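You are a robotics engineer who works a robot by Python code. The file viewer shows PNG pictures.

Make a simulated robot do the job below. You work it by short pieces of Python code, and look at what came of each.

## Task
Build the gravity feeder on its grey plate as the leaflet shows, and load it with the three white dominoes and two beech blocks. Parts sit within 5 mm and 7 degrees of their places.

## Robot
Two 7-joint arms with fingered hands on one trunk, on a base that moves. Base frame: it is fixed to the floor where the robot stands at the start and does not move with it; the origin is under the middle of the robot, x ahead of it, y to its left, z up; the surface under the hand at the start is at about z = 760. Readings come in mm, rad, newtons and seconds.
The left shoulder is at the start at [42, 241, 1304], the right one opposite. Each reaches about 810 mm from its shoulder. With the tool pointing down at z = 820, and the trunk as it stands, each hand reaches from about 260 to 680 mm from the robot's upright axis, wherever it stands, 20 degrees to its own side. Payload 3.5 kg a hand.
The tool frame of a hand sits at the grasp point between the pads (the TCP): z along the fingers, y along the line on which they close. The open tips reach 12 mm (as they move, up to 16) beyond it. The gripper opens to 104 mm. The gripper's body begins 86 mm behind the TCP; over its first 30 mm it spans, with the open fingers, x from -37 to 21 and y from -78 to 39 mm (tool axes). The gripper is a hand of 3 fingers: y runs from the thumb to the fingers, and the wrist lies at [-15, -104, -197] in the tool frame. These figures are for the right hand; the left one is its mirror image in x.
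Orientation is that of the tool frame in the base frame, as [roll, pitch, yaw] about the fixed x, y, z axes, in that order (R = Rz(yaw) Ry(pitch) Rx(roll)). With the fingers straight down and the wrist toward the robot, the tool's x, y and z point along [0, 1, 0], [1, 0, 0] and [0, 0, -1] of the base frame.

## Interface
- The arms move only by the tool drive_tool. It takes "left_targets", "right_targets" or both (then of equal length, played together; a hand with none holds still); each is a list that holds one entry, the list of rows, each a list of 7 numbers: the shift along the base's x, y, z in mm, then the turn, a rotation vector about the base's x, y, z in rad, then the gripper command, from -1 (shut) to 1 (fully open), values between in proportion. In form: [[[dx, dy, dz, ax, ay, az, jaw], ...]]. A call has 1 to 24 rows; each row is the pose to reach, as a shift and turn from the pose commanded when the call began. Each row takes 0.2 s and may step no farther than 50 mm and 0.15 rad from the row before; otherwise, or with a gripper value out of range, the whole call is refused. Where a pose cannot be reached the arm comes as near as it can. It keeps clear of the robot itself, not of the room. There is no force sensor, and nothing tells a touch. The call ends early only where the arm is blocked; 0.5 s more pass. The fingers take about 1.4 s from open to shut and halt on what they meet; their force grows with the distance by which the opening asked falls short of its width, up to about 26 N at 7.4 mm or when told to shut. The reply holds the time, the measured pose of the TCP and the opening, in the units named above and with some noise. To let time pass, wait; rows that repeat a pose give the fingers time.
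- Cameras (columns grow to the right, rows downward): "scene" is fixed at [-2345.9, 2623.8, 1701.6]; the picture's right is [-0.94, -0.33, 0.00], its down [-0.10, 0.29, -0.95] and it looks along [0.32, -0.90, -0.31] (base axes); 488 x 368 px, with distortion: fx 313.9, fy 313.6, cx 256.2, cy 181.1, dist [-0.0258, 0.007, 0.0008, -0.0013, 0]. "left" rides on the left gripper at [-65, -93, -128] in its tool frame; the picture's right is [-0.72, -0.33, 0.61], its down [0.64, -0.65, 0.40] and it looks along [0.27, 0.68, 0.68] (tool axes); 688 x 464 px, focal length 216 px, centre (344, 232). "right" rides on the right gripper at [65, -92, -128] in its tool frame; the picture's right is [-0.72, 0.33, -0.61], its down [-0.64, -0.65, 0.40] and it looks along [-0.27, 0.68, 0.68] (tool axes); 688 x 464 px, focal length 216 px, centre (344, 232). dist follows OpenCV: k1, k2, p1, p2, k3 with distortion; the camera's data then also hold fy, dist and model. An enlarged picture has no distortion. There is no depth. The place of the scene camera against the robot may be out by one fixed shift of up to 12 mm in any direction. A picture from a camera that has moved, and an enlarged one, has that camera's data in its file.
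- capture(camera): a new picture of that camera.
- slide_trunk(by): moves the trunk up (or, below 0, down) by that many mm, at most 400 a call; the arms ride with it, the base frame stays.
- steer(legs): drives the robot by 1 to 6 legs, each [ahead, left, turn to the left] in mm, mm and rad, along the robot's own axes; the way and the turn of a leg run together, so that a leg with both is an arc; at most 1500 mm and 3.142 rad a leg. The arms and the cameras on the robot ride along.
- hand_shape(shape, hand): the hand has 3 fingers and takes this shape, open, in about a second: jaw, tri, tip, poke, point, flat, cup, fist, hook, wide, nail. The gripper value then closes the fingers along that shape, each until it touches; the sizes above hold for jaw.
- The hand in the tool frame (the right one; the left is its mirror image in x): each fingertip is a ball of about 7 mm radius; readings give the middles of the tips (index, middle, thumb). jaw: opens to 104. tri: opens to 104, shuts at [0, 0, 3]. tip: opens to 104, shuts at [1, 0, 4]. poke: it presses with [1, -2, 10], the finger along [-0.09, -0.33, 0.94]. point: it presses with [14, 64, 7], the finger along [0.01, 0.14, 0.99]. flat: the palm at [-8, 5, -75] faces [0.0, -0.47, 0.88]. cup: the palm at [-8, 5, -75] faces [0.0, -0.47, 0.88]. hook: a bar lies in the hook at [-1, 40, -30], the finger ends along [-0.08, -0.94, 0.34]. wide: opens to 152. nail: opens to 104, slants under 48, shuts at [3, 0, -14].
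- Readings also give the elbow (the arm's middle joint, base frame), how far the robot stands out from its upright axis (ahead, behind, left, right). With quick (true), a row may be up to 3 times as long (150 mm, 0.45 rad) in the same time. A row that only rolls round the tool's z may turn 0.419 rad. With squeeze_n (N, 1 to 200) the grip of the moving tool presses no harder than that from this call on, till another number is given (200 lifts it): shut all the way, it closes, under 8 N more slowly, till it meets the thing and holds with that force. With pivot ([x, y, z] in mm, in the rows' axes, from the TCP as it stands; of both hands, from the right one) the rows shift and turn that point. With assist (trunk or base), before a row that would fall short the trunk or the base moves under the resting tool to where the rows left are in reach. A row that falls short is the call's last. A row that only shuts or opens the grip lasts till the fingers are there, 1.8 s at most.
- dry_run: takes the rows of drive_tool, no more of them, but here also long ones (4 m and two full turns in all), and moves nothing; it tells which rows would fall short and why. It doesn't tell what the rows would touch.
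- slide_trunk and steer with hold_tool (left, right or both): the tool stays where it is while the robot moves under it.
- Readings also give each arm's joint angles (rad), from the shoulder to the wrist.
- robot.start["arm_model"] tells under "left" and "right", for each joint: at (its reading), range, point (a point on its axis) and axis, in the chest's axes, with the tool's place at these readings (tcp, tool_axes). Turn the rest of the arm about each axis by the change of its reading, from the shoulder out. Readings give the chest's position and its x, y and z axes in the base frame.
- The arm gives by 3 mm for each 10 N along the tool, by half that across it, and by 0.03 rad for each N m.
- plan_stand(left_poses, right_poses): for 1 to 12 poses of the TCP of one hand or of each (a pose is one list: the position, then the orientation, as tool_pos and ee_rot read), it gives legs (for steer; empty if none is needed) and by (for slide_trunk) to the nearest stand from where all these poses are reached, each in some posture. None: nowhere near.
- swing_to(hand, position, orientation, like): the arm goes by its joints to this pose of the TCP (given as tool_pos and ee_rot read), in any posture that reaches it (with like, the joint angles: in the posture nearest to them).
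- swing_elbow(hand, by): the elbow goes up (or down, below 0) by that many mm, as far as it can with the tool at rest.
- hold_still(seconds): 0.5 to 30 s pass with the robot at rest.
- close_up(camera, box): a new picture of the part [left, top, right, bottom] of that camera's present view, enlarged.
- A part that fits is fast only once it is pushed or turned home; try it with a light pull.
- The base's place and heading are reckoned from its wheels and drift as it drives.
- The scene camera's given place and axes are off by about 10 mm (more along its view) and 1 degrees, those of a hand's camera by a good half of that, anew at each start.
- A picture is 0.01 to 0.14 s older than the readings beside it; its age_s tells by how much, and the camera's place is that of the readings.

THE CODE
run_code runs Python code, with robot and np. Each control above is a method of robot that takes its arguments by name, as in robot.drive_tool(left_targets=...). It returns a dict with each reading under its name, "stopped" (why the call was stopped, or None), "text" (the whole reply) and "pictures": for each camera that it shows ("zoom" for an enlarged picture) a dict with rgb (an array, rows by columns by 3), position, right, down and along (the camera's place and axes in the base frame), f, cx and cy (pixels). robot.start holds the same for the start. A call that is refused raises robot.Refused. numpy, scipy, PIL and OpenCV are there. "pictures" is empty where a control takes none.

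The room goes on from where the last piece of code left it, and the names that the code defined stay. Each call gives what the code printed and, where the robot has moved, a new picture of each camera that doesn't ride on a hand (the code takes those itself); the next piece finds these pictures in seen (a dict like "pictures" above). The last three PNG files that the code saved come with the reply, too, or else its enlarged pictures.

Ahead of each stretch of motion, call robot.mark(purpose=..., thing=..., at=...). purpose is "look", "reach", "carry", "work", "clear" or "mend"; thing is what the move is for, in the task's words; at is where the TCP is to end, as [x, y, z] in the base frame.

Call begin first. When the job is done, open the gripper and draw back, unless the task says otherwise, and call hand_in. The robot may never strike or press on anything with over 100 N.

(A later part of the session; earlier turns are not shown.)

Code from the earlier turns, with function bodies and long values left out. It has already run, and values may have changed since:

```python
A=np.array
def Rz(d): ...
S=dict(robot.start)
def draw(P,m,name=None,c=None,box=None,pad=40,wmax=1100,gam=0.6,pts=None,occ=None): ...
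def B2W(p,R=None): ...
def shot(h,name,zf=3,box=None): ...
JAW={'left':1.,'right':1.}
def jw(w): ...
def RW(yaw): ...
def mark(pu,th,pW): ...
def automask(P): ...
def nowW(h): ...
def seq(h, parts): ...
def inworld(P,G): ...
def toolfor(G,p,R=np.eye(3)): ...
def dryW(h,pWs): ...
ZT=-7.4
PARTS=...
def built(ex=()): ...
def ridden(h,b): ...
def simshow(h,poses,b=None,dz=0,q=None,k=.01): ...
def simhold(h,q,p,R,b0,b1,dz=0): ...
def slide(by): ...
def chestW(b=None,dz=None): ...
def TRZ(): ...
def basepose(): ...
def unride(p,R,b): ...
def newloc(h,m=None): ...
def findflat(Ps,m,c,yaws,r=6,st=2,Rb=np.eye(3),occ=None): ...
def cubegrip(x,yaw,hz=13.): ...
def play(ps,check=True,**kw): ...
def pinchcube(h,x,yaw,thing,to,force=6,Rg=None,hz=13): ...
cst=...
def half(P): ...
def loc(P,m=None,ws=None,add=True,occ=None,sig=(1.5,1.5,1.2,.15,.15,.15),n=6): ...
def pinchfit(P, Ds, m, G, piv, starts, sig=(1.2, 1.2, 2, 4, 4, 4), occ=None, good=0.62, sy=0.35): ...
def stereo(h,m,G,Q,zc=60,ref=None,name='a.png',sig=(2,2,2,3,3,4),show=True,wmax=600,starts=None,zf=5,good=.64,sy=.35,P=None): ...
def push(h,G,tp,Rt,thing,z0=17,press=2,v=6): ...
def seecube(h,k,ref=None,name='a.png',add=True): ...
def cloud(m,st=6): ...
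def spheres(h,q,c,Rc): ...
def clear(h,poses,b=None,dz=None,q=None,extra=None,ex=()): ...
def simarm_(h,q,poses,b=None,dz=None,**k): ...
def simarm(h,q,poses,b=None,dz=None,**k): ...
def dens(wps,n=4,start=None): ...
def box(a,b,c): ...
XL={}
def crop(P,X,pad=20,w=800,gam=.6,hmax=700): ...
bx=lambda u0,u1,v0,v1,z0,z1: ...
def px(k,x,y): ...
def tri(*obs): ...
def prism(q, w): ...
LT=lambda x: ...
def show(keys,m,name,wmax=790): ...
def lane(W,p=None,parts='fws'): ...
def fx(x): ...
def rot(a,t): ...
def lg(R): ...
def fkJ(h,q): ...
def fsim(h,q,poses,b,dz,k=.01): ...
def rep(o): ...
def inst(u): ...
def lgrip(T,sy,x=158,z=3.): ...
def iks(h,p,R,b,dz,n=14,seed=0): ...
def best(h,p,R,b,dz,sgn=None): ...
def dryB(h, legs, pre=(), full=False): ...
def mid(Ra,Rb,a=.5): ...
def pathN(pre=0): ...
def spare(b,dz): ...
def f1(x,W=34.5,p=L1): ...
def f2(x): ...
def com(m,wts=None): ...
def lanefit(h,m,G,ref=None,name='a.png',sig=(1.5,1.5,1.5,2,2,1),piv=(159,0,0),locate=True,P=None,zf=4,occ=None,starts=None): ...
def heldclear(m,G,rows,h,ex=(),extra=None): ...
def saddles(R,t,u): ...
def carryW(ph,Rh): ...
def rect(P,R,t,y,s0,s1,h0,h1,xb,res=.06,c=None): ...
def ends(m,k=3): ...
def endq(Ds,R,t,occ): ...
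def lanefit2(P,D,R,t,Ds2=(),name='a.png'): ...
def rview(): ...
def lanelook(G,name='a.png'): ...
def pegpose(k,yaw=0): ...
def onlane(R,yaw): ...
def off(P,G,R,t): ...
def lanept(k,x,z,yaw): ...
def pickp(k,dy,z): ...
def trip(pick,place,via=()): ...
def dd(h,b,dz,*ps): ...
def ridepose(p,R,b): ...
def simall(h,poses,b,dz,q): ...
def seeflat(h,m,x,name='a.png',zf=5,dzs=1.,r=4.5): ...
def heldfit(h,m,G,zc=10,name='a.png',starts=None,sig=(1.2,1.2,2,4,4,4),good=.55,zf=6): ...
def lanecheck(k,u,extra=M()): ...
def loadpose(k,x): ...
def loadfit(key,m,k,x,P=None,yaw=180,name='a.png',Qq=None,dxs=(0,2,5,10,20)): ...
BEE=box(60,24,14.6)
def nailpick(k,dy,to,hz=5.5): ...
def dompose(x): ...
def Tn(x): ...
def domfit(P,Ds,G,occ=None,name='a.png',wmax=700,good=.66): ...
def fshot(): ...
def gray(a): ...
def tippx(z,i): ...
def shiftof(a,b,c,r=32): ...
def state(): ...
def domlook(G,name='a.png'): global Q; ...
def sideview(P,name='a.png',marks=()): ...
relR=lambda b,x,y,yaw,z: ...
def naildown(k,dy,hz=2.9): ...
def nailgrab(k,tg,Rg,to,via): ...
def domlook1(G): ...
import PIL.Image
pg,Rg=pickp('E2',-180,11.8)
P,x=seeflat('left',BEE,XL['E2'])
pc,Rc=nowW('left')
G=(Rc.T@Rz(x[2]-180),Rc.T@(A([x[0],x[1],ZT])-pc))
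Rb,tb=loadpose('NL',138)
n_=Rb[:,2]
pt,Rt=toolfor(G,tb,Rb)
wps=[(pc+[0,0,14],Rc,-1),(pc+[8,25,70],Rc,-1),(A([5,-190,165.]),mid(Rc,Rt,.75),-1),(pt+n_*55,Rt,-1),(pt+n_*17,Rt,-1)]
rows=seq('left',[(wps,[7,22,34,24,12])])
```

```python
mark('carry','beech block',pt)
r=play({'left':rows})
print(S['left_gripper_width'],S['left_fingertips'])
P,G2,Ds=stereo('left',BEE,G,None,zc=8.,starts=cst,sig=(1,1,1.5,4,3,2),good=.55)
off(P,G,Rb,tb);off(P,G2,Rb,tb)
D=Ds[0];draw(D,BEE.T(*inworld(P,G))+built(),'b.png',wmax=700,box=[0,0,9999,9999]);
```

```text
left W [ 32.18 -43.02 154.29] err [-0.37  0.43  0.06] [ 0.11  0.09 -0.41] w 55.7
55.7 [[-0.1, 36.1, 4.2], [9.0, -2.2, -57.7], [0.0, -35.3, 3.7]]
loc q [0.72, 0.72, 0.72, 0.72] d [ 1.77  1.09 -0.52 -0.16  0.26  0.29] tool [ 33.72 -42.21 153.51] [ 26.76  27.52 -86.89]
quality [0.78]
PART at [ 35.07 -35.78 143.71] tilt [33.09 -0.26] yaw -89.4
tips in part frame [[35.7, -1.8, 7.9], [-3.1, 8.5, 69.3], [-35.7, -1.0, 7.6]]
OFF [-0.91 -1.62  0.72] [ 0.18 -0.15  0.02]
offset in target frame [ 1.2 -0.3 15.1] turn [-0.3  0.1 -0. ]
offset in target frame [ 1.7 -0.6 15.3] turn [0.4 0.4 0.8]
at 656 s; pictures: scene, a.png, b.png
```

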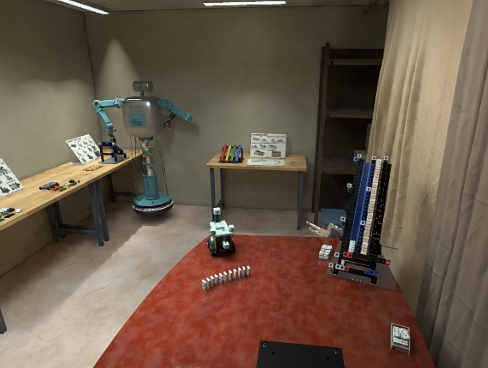

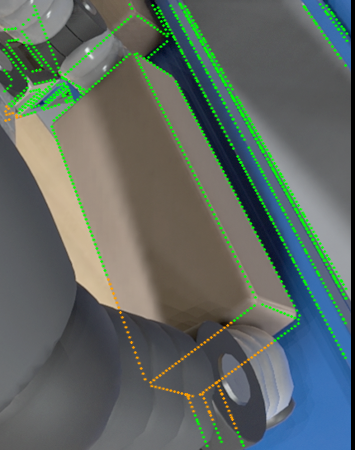

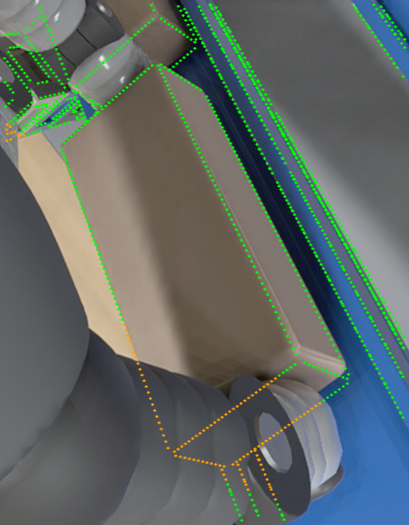

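```python
Gm=(mid(G[0],G2[0],.6),G[1]*.4+G2[1]*.6)
pt,Rt=toolfor(Gm,tb,Rb)
rows=seq('left',[([(pt+n_*9,Rt,-1),(pt+n_*3.5,Rt,-1)],[5,3.5])])
r=play({'left':rows})
P,G2,Ds=stereo('left',BEE,G2,None,zc=8.,starts=cst,sig=(1,1,1.5,4,3,2),good=.55)
off(P,Gm,Rb,tb);off(P,G2,Rb,tb)
```

```text
left W [ 35.13 -35.12 146.79] err [2.02 1.03 1.24] [ 0.45 -0.21  0.  ] w 55.8
loc q [0.71, 0.71, 0.61, 0.55] d [ 0.86  1.13  0.1  -0.23  0.32  0.42] tool [ 34.97 -34.1  146.17] [ 26.57  27.6  -86.84]
quality [0.84]
PART at [ 36.08 -27.96 137.31] tilt [35.06 -0.42] yaw -88.3
tips in part frame [[35.7, -2.1, 8.6], [-5.7, 9.2, 68.1], [-35.6, -0.2, 5.2]]
OFF [-1.6  -1.97 -0.63] [-0.05  0.03 -0.39]
offset in target frame [-1.   0.7  4.5] turn [-0.   0.2  0.5]
offset in target frame [-1.1  0.5  5.5] turn [0.6 2.8 1.6]
at 657 s; pictures: scene, a.png
```

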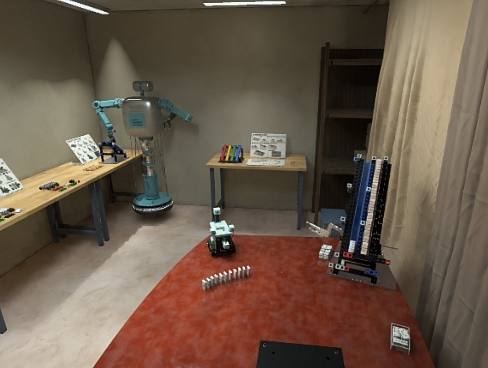

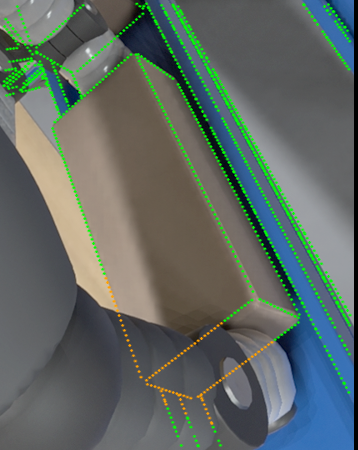

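```python
pt,Rt=toolfor(Gm,tb,Rb)
pt=pt+Rb@A([-0.8,0.3,0])
r=play({'left':seq('left',[([(pt+n_*0.5,Rt,-1)],2.5)])})
mark('clear','beech block',pt+n_*50)
rows=seq('left',[('jaw',jw(66)),([(pt+n_*16,Rt,jw(66))],6),([(pt+n_*50,Rt,jw(66))],16)])
r=play({'left':rows},squeeze_n=6)
P=loadfit('E2',BEE,'NL',113,dxs=(0,2,5,10,25))
```

```text
left W [ 32.09 -32.54 142.29] err [-0.55  0.71  0.09] [ 0.02 -0.15 -0.16] w 55.8
left W [ 33.51 -62.33 183.29] err [ 1.06 -0.37  0.5 ] [-0.09 -0.18 -0.27] w 67.9
loc q [0.77, 0.77, 0.62, 0.54] d [-0.31  1.02  0.35 -0.18  0.07  0.28] tool [ 33.21 -61.87 183.7 ] [ 26.17  27.23 -87.63]
OFF [-0.65  0.   -0.91] [ 0.3   0.13 -0.14]
E2 in lane: x,y,yaw,z [113.5  -0.1  -0.    0. ] q 0.65
at 661 s; pictures: scene, a.png
```

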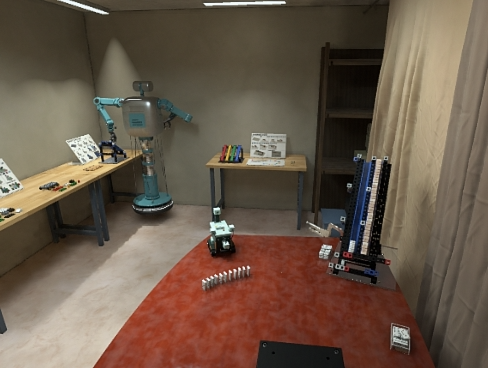

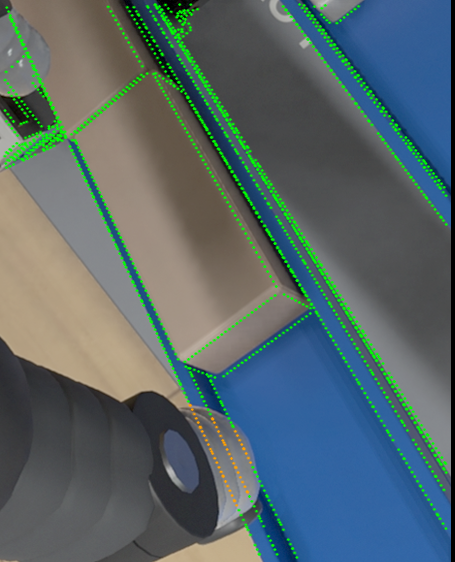

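```python
PIL.Image.fromarray(P['rgb']).resize((1548,1044)).save('a.png')
draw(P,built(),'b.png',wmax=1400,box=[0,0,9999,9999])
z=robot.close_up(camera='scene',box=[85,125,145,170])
PIL.Image.fromarray(z['pictures']['zoom']['rgb']).resize((976,736),PIL.Image.LANCZOS).save('c.png')
```

```text
at 661 s; pictures: a.png, b.png, c.png
```

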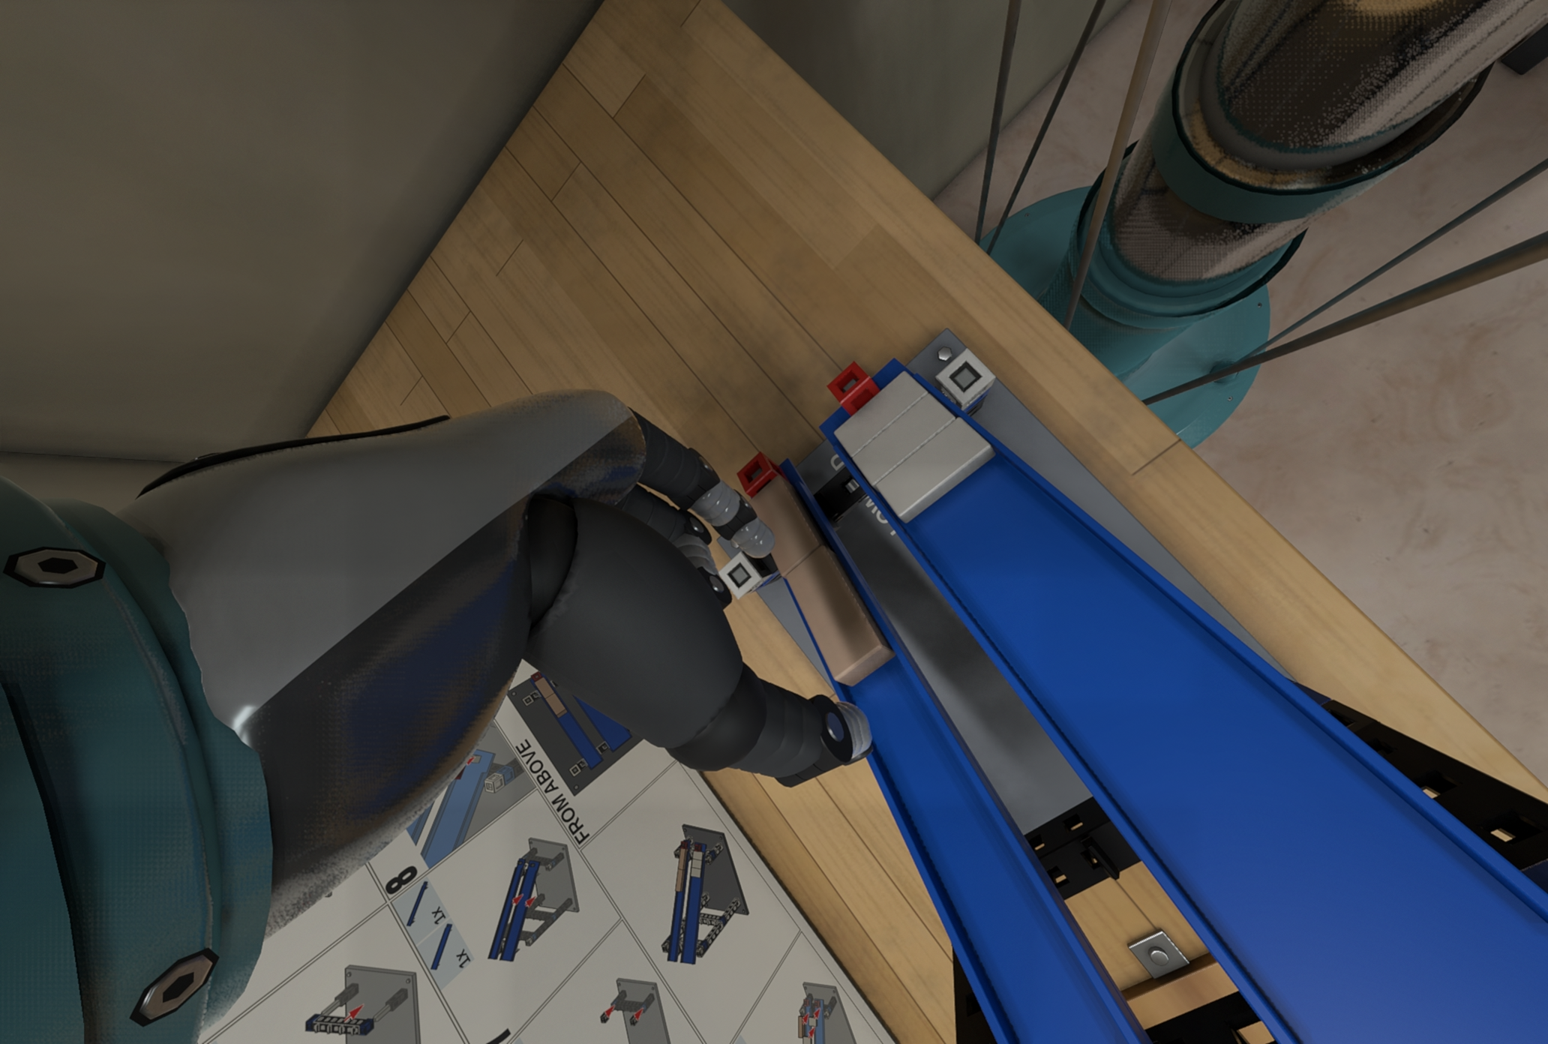

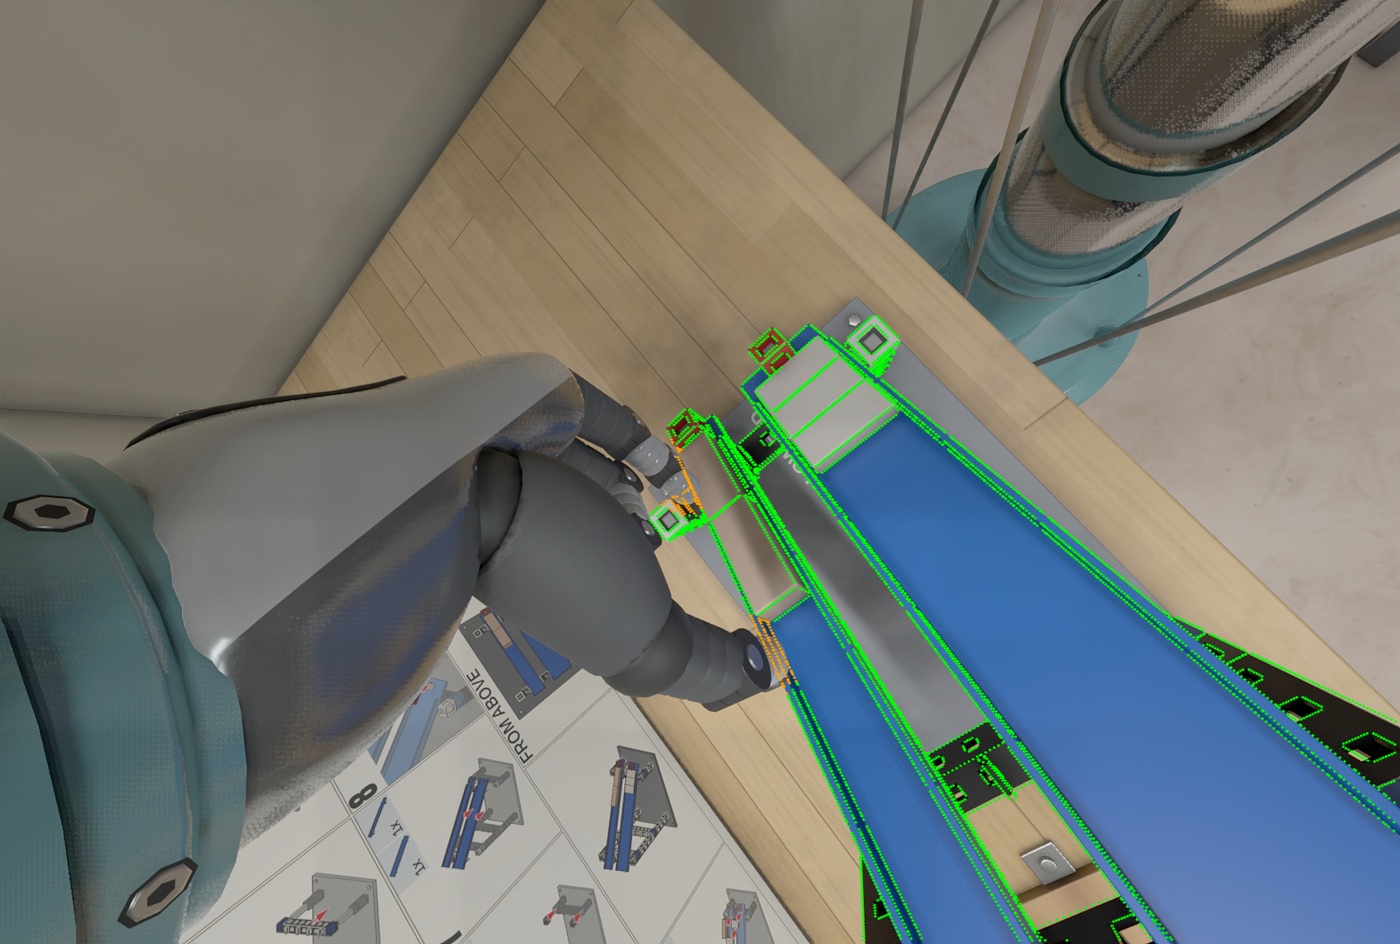

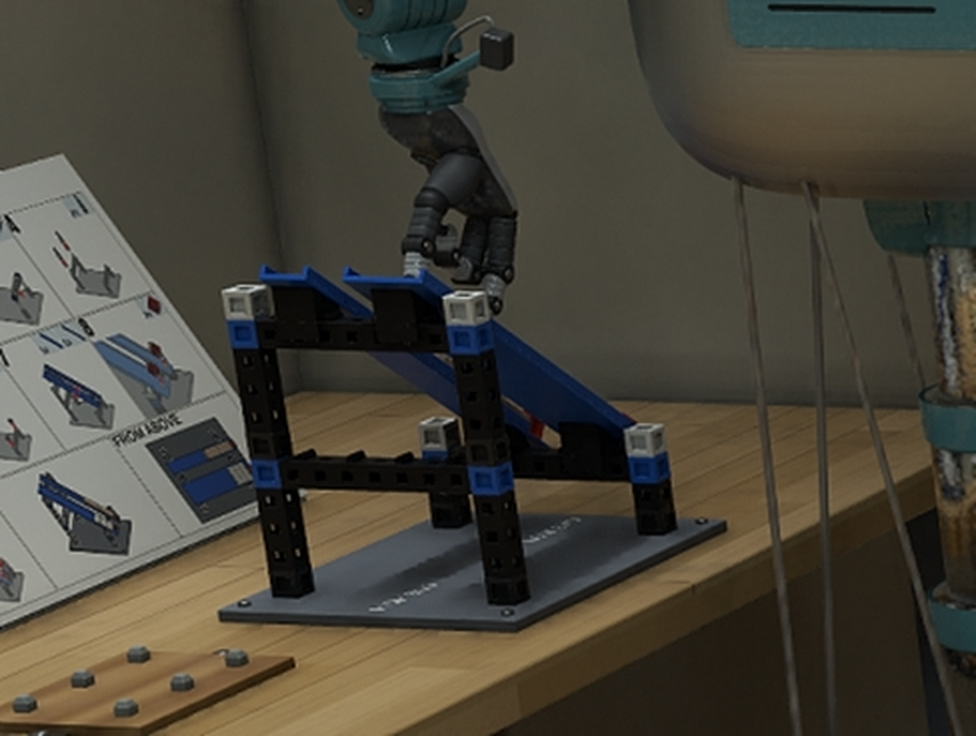

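```python
pc,Rc=nowW('left')
Re=mid(Rc,RW(-90),.45)
wps=[(pc+n_*25+[0,-30,0],mid(Rc,Re,.15),jw(80)),(A([15,-300,215.]),Re,1.)]
print(dd('left',basepose(),TRZ(),*[w[:2] for w in wps]))
rows=seq('left',[(wps,[22,36])])
simall('left',[B2W(p_,R_) for p_,R_,j_ in rows],basepose(),TRZ(),S['left_joint angles'])
print(dryW('left',[w[:2] for w in wps]),len(rows))
```

```text
[257, 267]
     err 0/0 mg 0.06(j3) elbow [ 185. -170.  648.] q [-0.3  1.8 -0.7  2.4  0.3 -0.7  1.5] {'build': (96, 'thumb'), 'leaflet': (272, 'knuckle'), 'wall': (187, 'knuckle'), 'back': (228, 'upper')}
every row is in reach 9
at 661 s; pictures: scene
```

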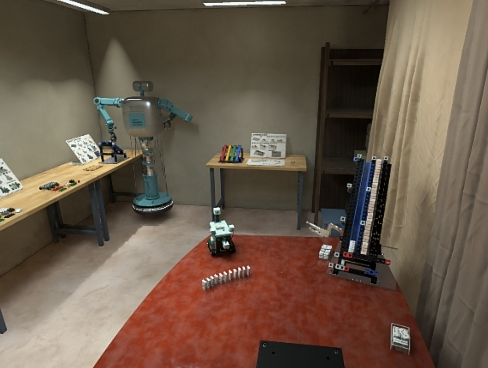

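```python
Re=mid(Rc,RW(-90),.3)
wps=[(pc+[6,-55,6],Rc,jw(80)),(A([45,-320,190.]),Re,1.)]
print(dd('left',basepose(),TRZ(),*[w[:2] for w in wps]))
rows=seq('left',[(wps,[24,36])])
simall('left',[B2W(p_,R_) for p_,R_,j_ in rows],basepose(),TRZ(),S['left_joint angles'])
mark('clear','gravity feeder',wps[-1][0])
r=play({'left':rows})
z=robot.close_up(camera='scene',box=[85,125,145,170])
PIL.Image.fromarray(z['pictures']['zoom']['rgb']).resize((976,736),PIL.Image.LANCZOS).save('c.png')
P=shot('left','final');PIL.Image.fromarray(P['rgb']).resize((1548,1044)).save('a.png')
print(S['left_gripper_width'],S['right_gripper_width'])
```

```text
[272, 319]
     err 0/0 mg 0.14(j3) elbow [ 186. -167.  621.] q [-0.5  1.7 -0.4  2.2  0.7 -0.6  1.1] {'build': (94, 'thumb'), 'leaflet': (269, 'knuckle'), 'wall': (163, 'knuckle'), 'back': (228, 'upper')}
left W [  48.78 -319.92  192.69] err [4.28 1.05 3.6 ] [-0.01 -0.19 -0.32] w 96.4
96.4 36.1
at 680 s; pictures: scene, c.png, a.png
```

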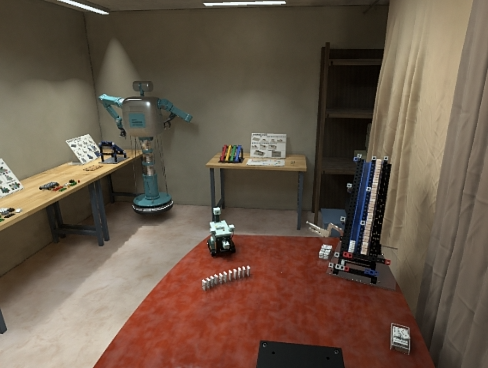

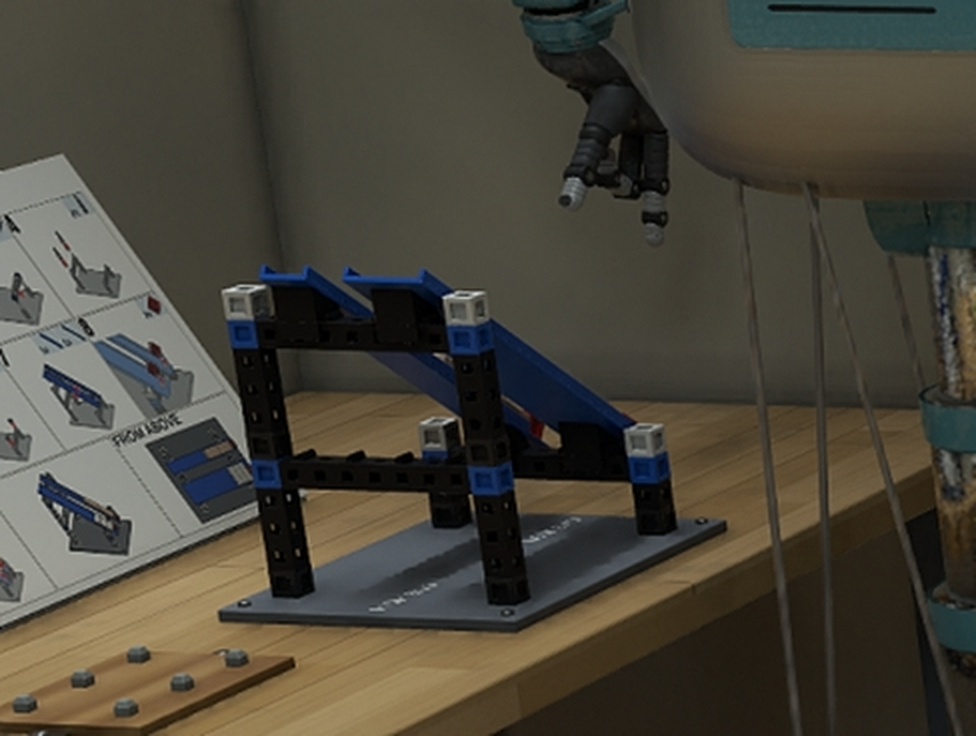

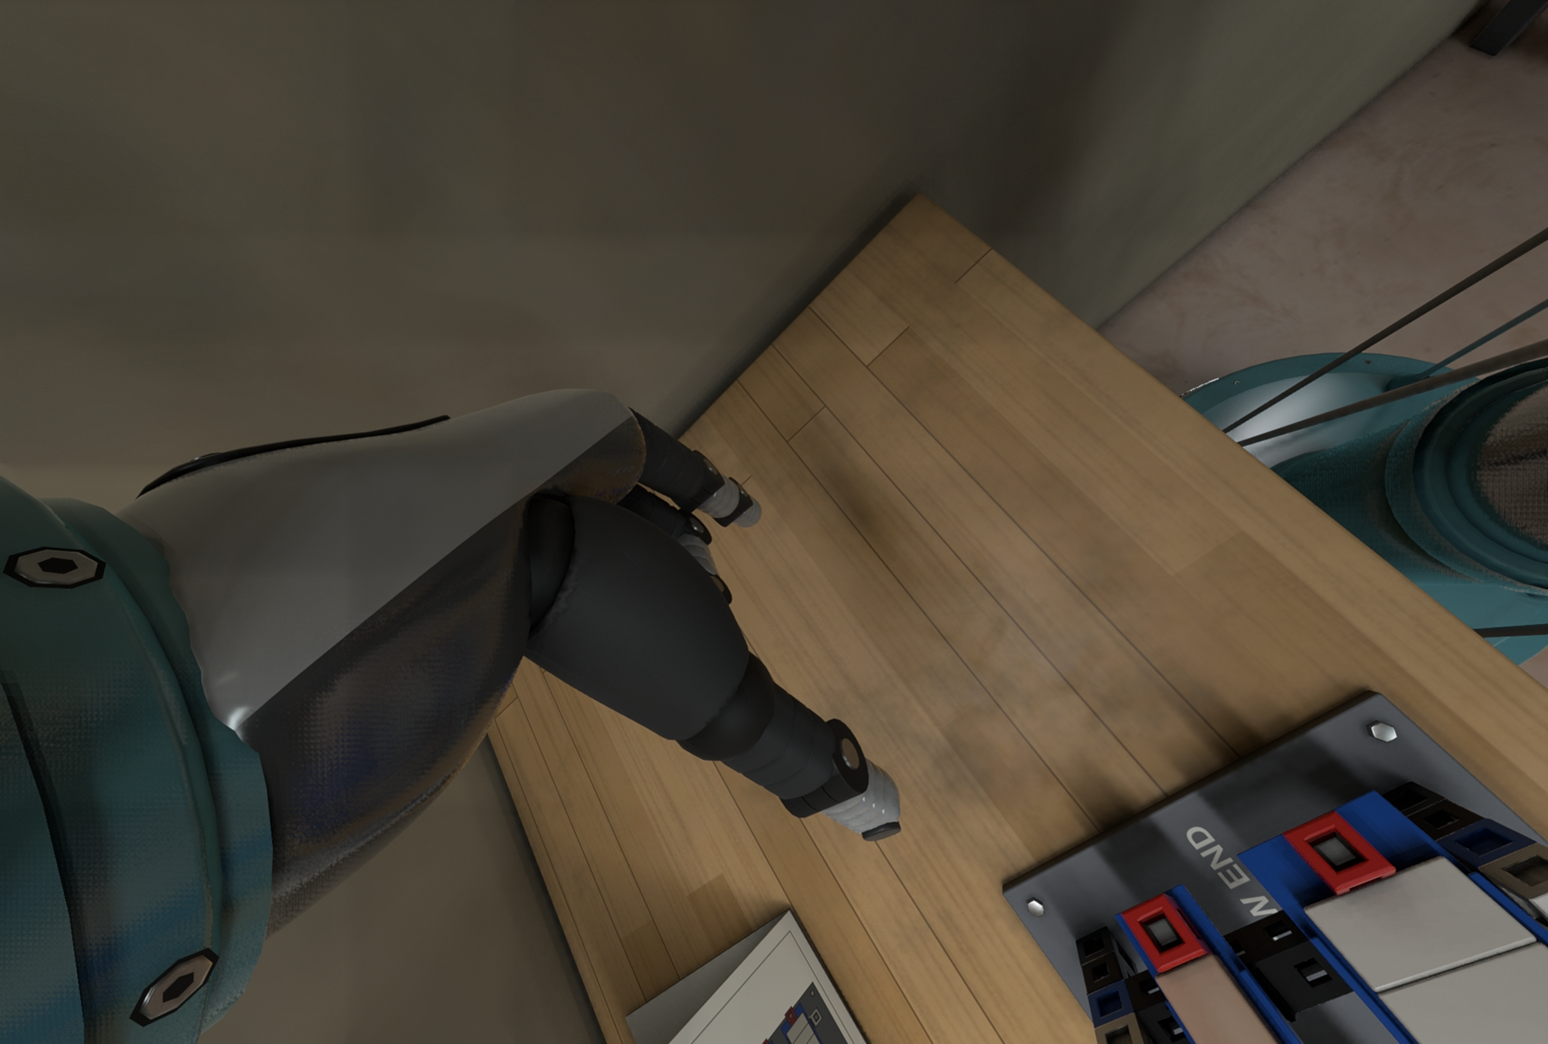

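```python
automask(P);loc(P,add=False)
pts=np.vstack([PARTS[k][0].T(*PARTS[k][1:]).h.reshape(-1,3) for k in('R1','R2','D1','D3')])
z=robot.close_up(camera='left',box=[470,330,688,464])
im=z['pictures']['zoom']['rgb'];PIL.Image.fromarray((255*(im/255.)**.7).astype(np.uint8)).resize((1376,int(1376*im.shape[0]/im.shape[1])),PIL.Image.LANCZOS).save('a.png')
draw(P,built(),'b.png',wmax=1300,box=[1400,980,2064,1392])
for k in PARTS: print(k,PARTS[k][2].round(1),'tilt %.1f'%np.degrees(np.arccos(np.clip(PARTS[k][1][2,2],-1,1))))
```

```text
loc q [0.75, 0.75, 0.75, 0.75] d [ 0.02 -0.24  0.89 -0.09  0.04  0.14] tool [  48.52 -320.03  193.65] [ 18.55  19.01 -89.12]
HF [ 79.6 100.5   1.1] tilt 0.1
HN [-80.1 100.3   1.1] tilt 0.1
LF [ 79.9 -99.8   1.2] tilt 0.3
LN [-80.4 -99.9   1.1] tilt 0.1
B1 [ -0.2 100.4  81.1] tilt 0.0
B2 [  0.  -99.8  41.1] tilt 0.0
HF2 [ 80.  100.8 101.4] tilt 0.3
HN2 [-79.9 100.5 101.3] tilt 0.2
B3 [  0.1 100.5 181.3] tilt 0.3
C4 [ -80.4 -100.    61.3] tilt 0.0
C1 [-80.2 100.4 201.4] tilt 0.0
C2 [ 79.7 -99.7  61.3] tilt 0.0
C3 [ 80.2 101.1 201.4] tilt 0.0
NL [  35.  -138.9   53.2] tilt 34.9
WL [ -37.2 -139.3   53.8] tilt 34.9
R2 [  34.2 -128.6   61.3] tilt 36.4
R1 [ -37.2 -128.4   61.5] tilt 35.3
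E1 [ 36.6 -95.6  83.7] tilt 34.9
D1 [ -38.  -110.9   74.6] tilt 34.9
D3 [-37.4 -90.5  87.9] tilt 34.9
D2 [-36.9 -70.4 102.1] tilt 34.9
E2 [ 35.6 -45.8 118.1] tilt 34.9
at 682 s; pictures: a.png, b.png
```

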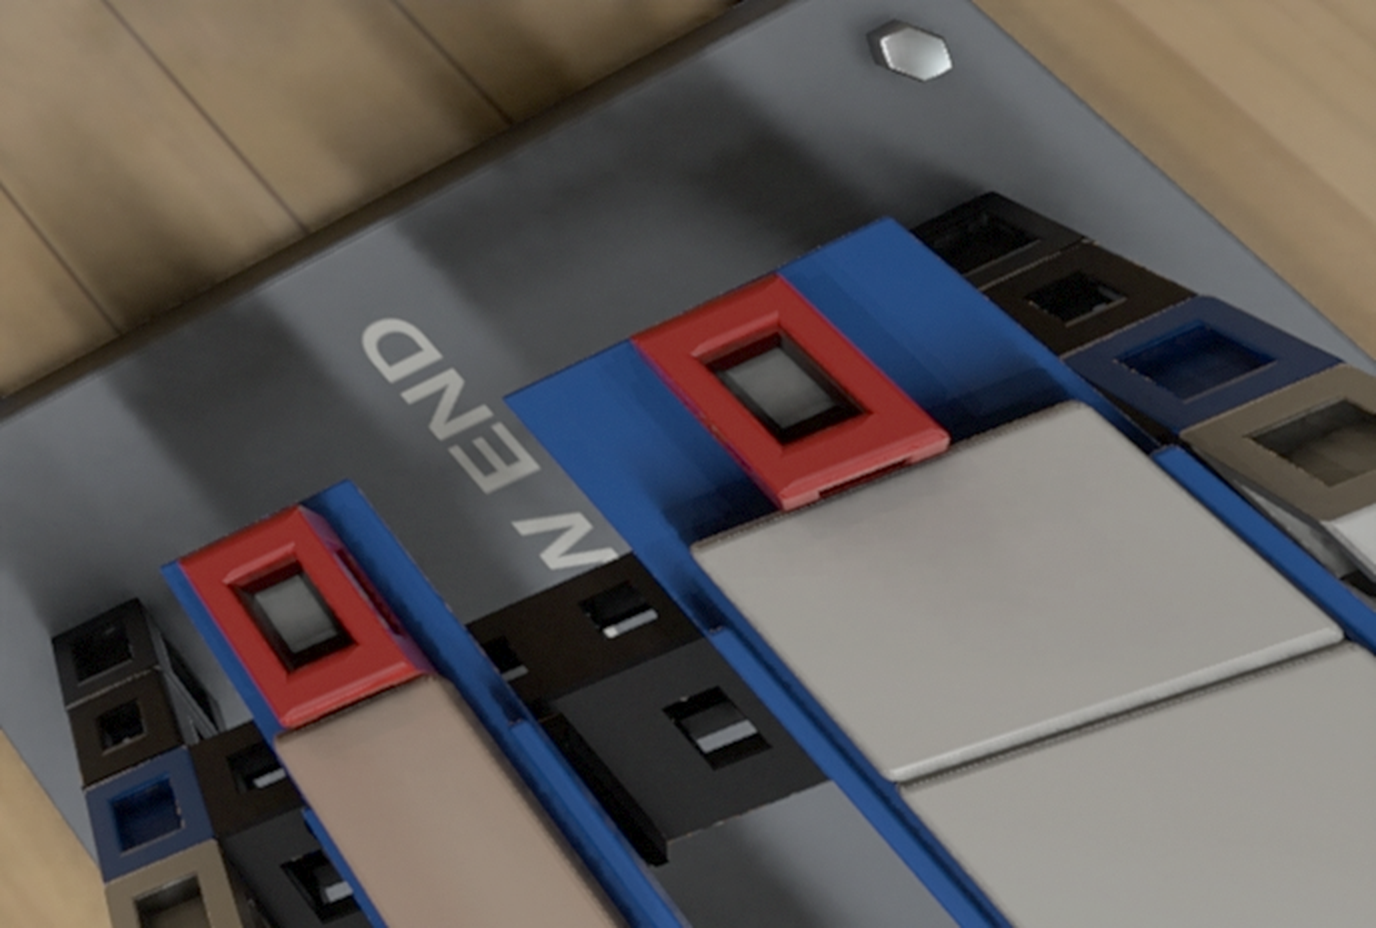

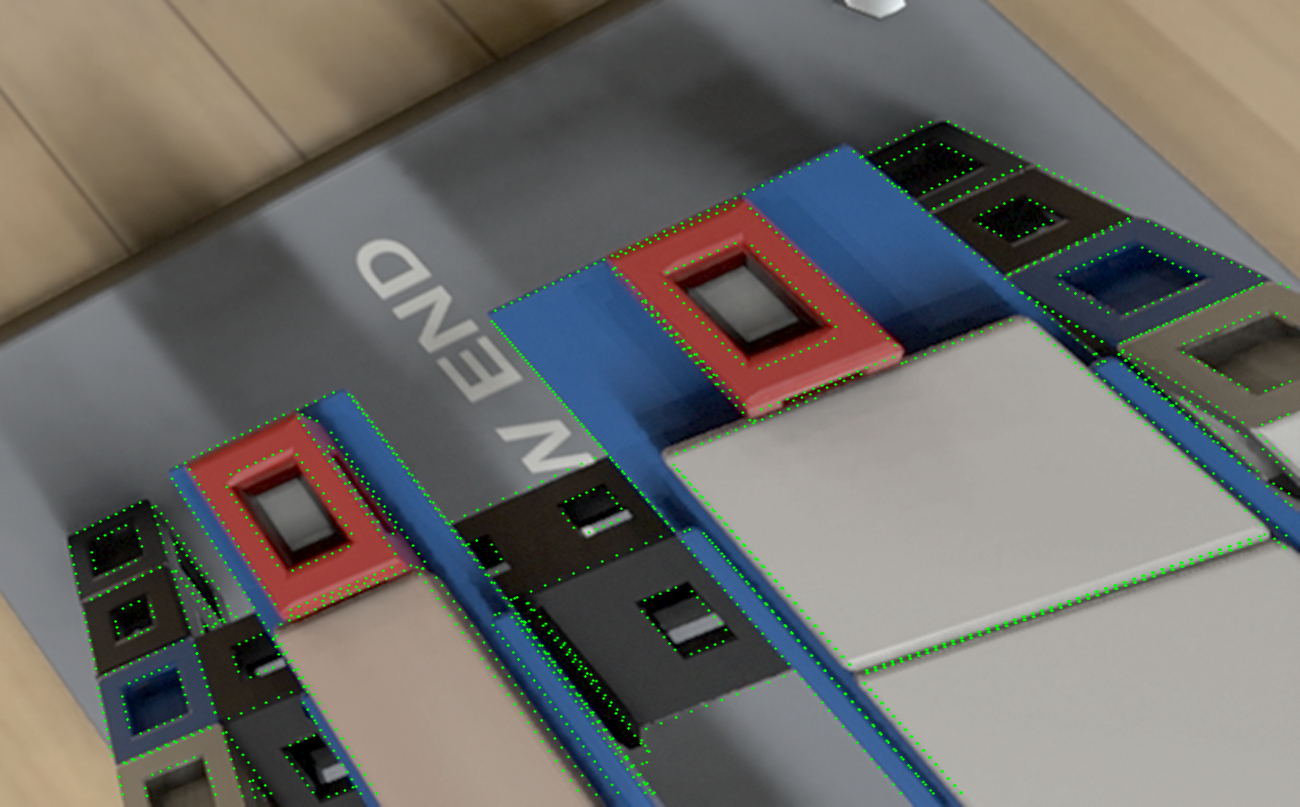

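Request:
hand_in()

```text
Handed in.
```

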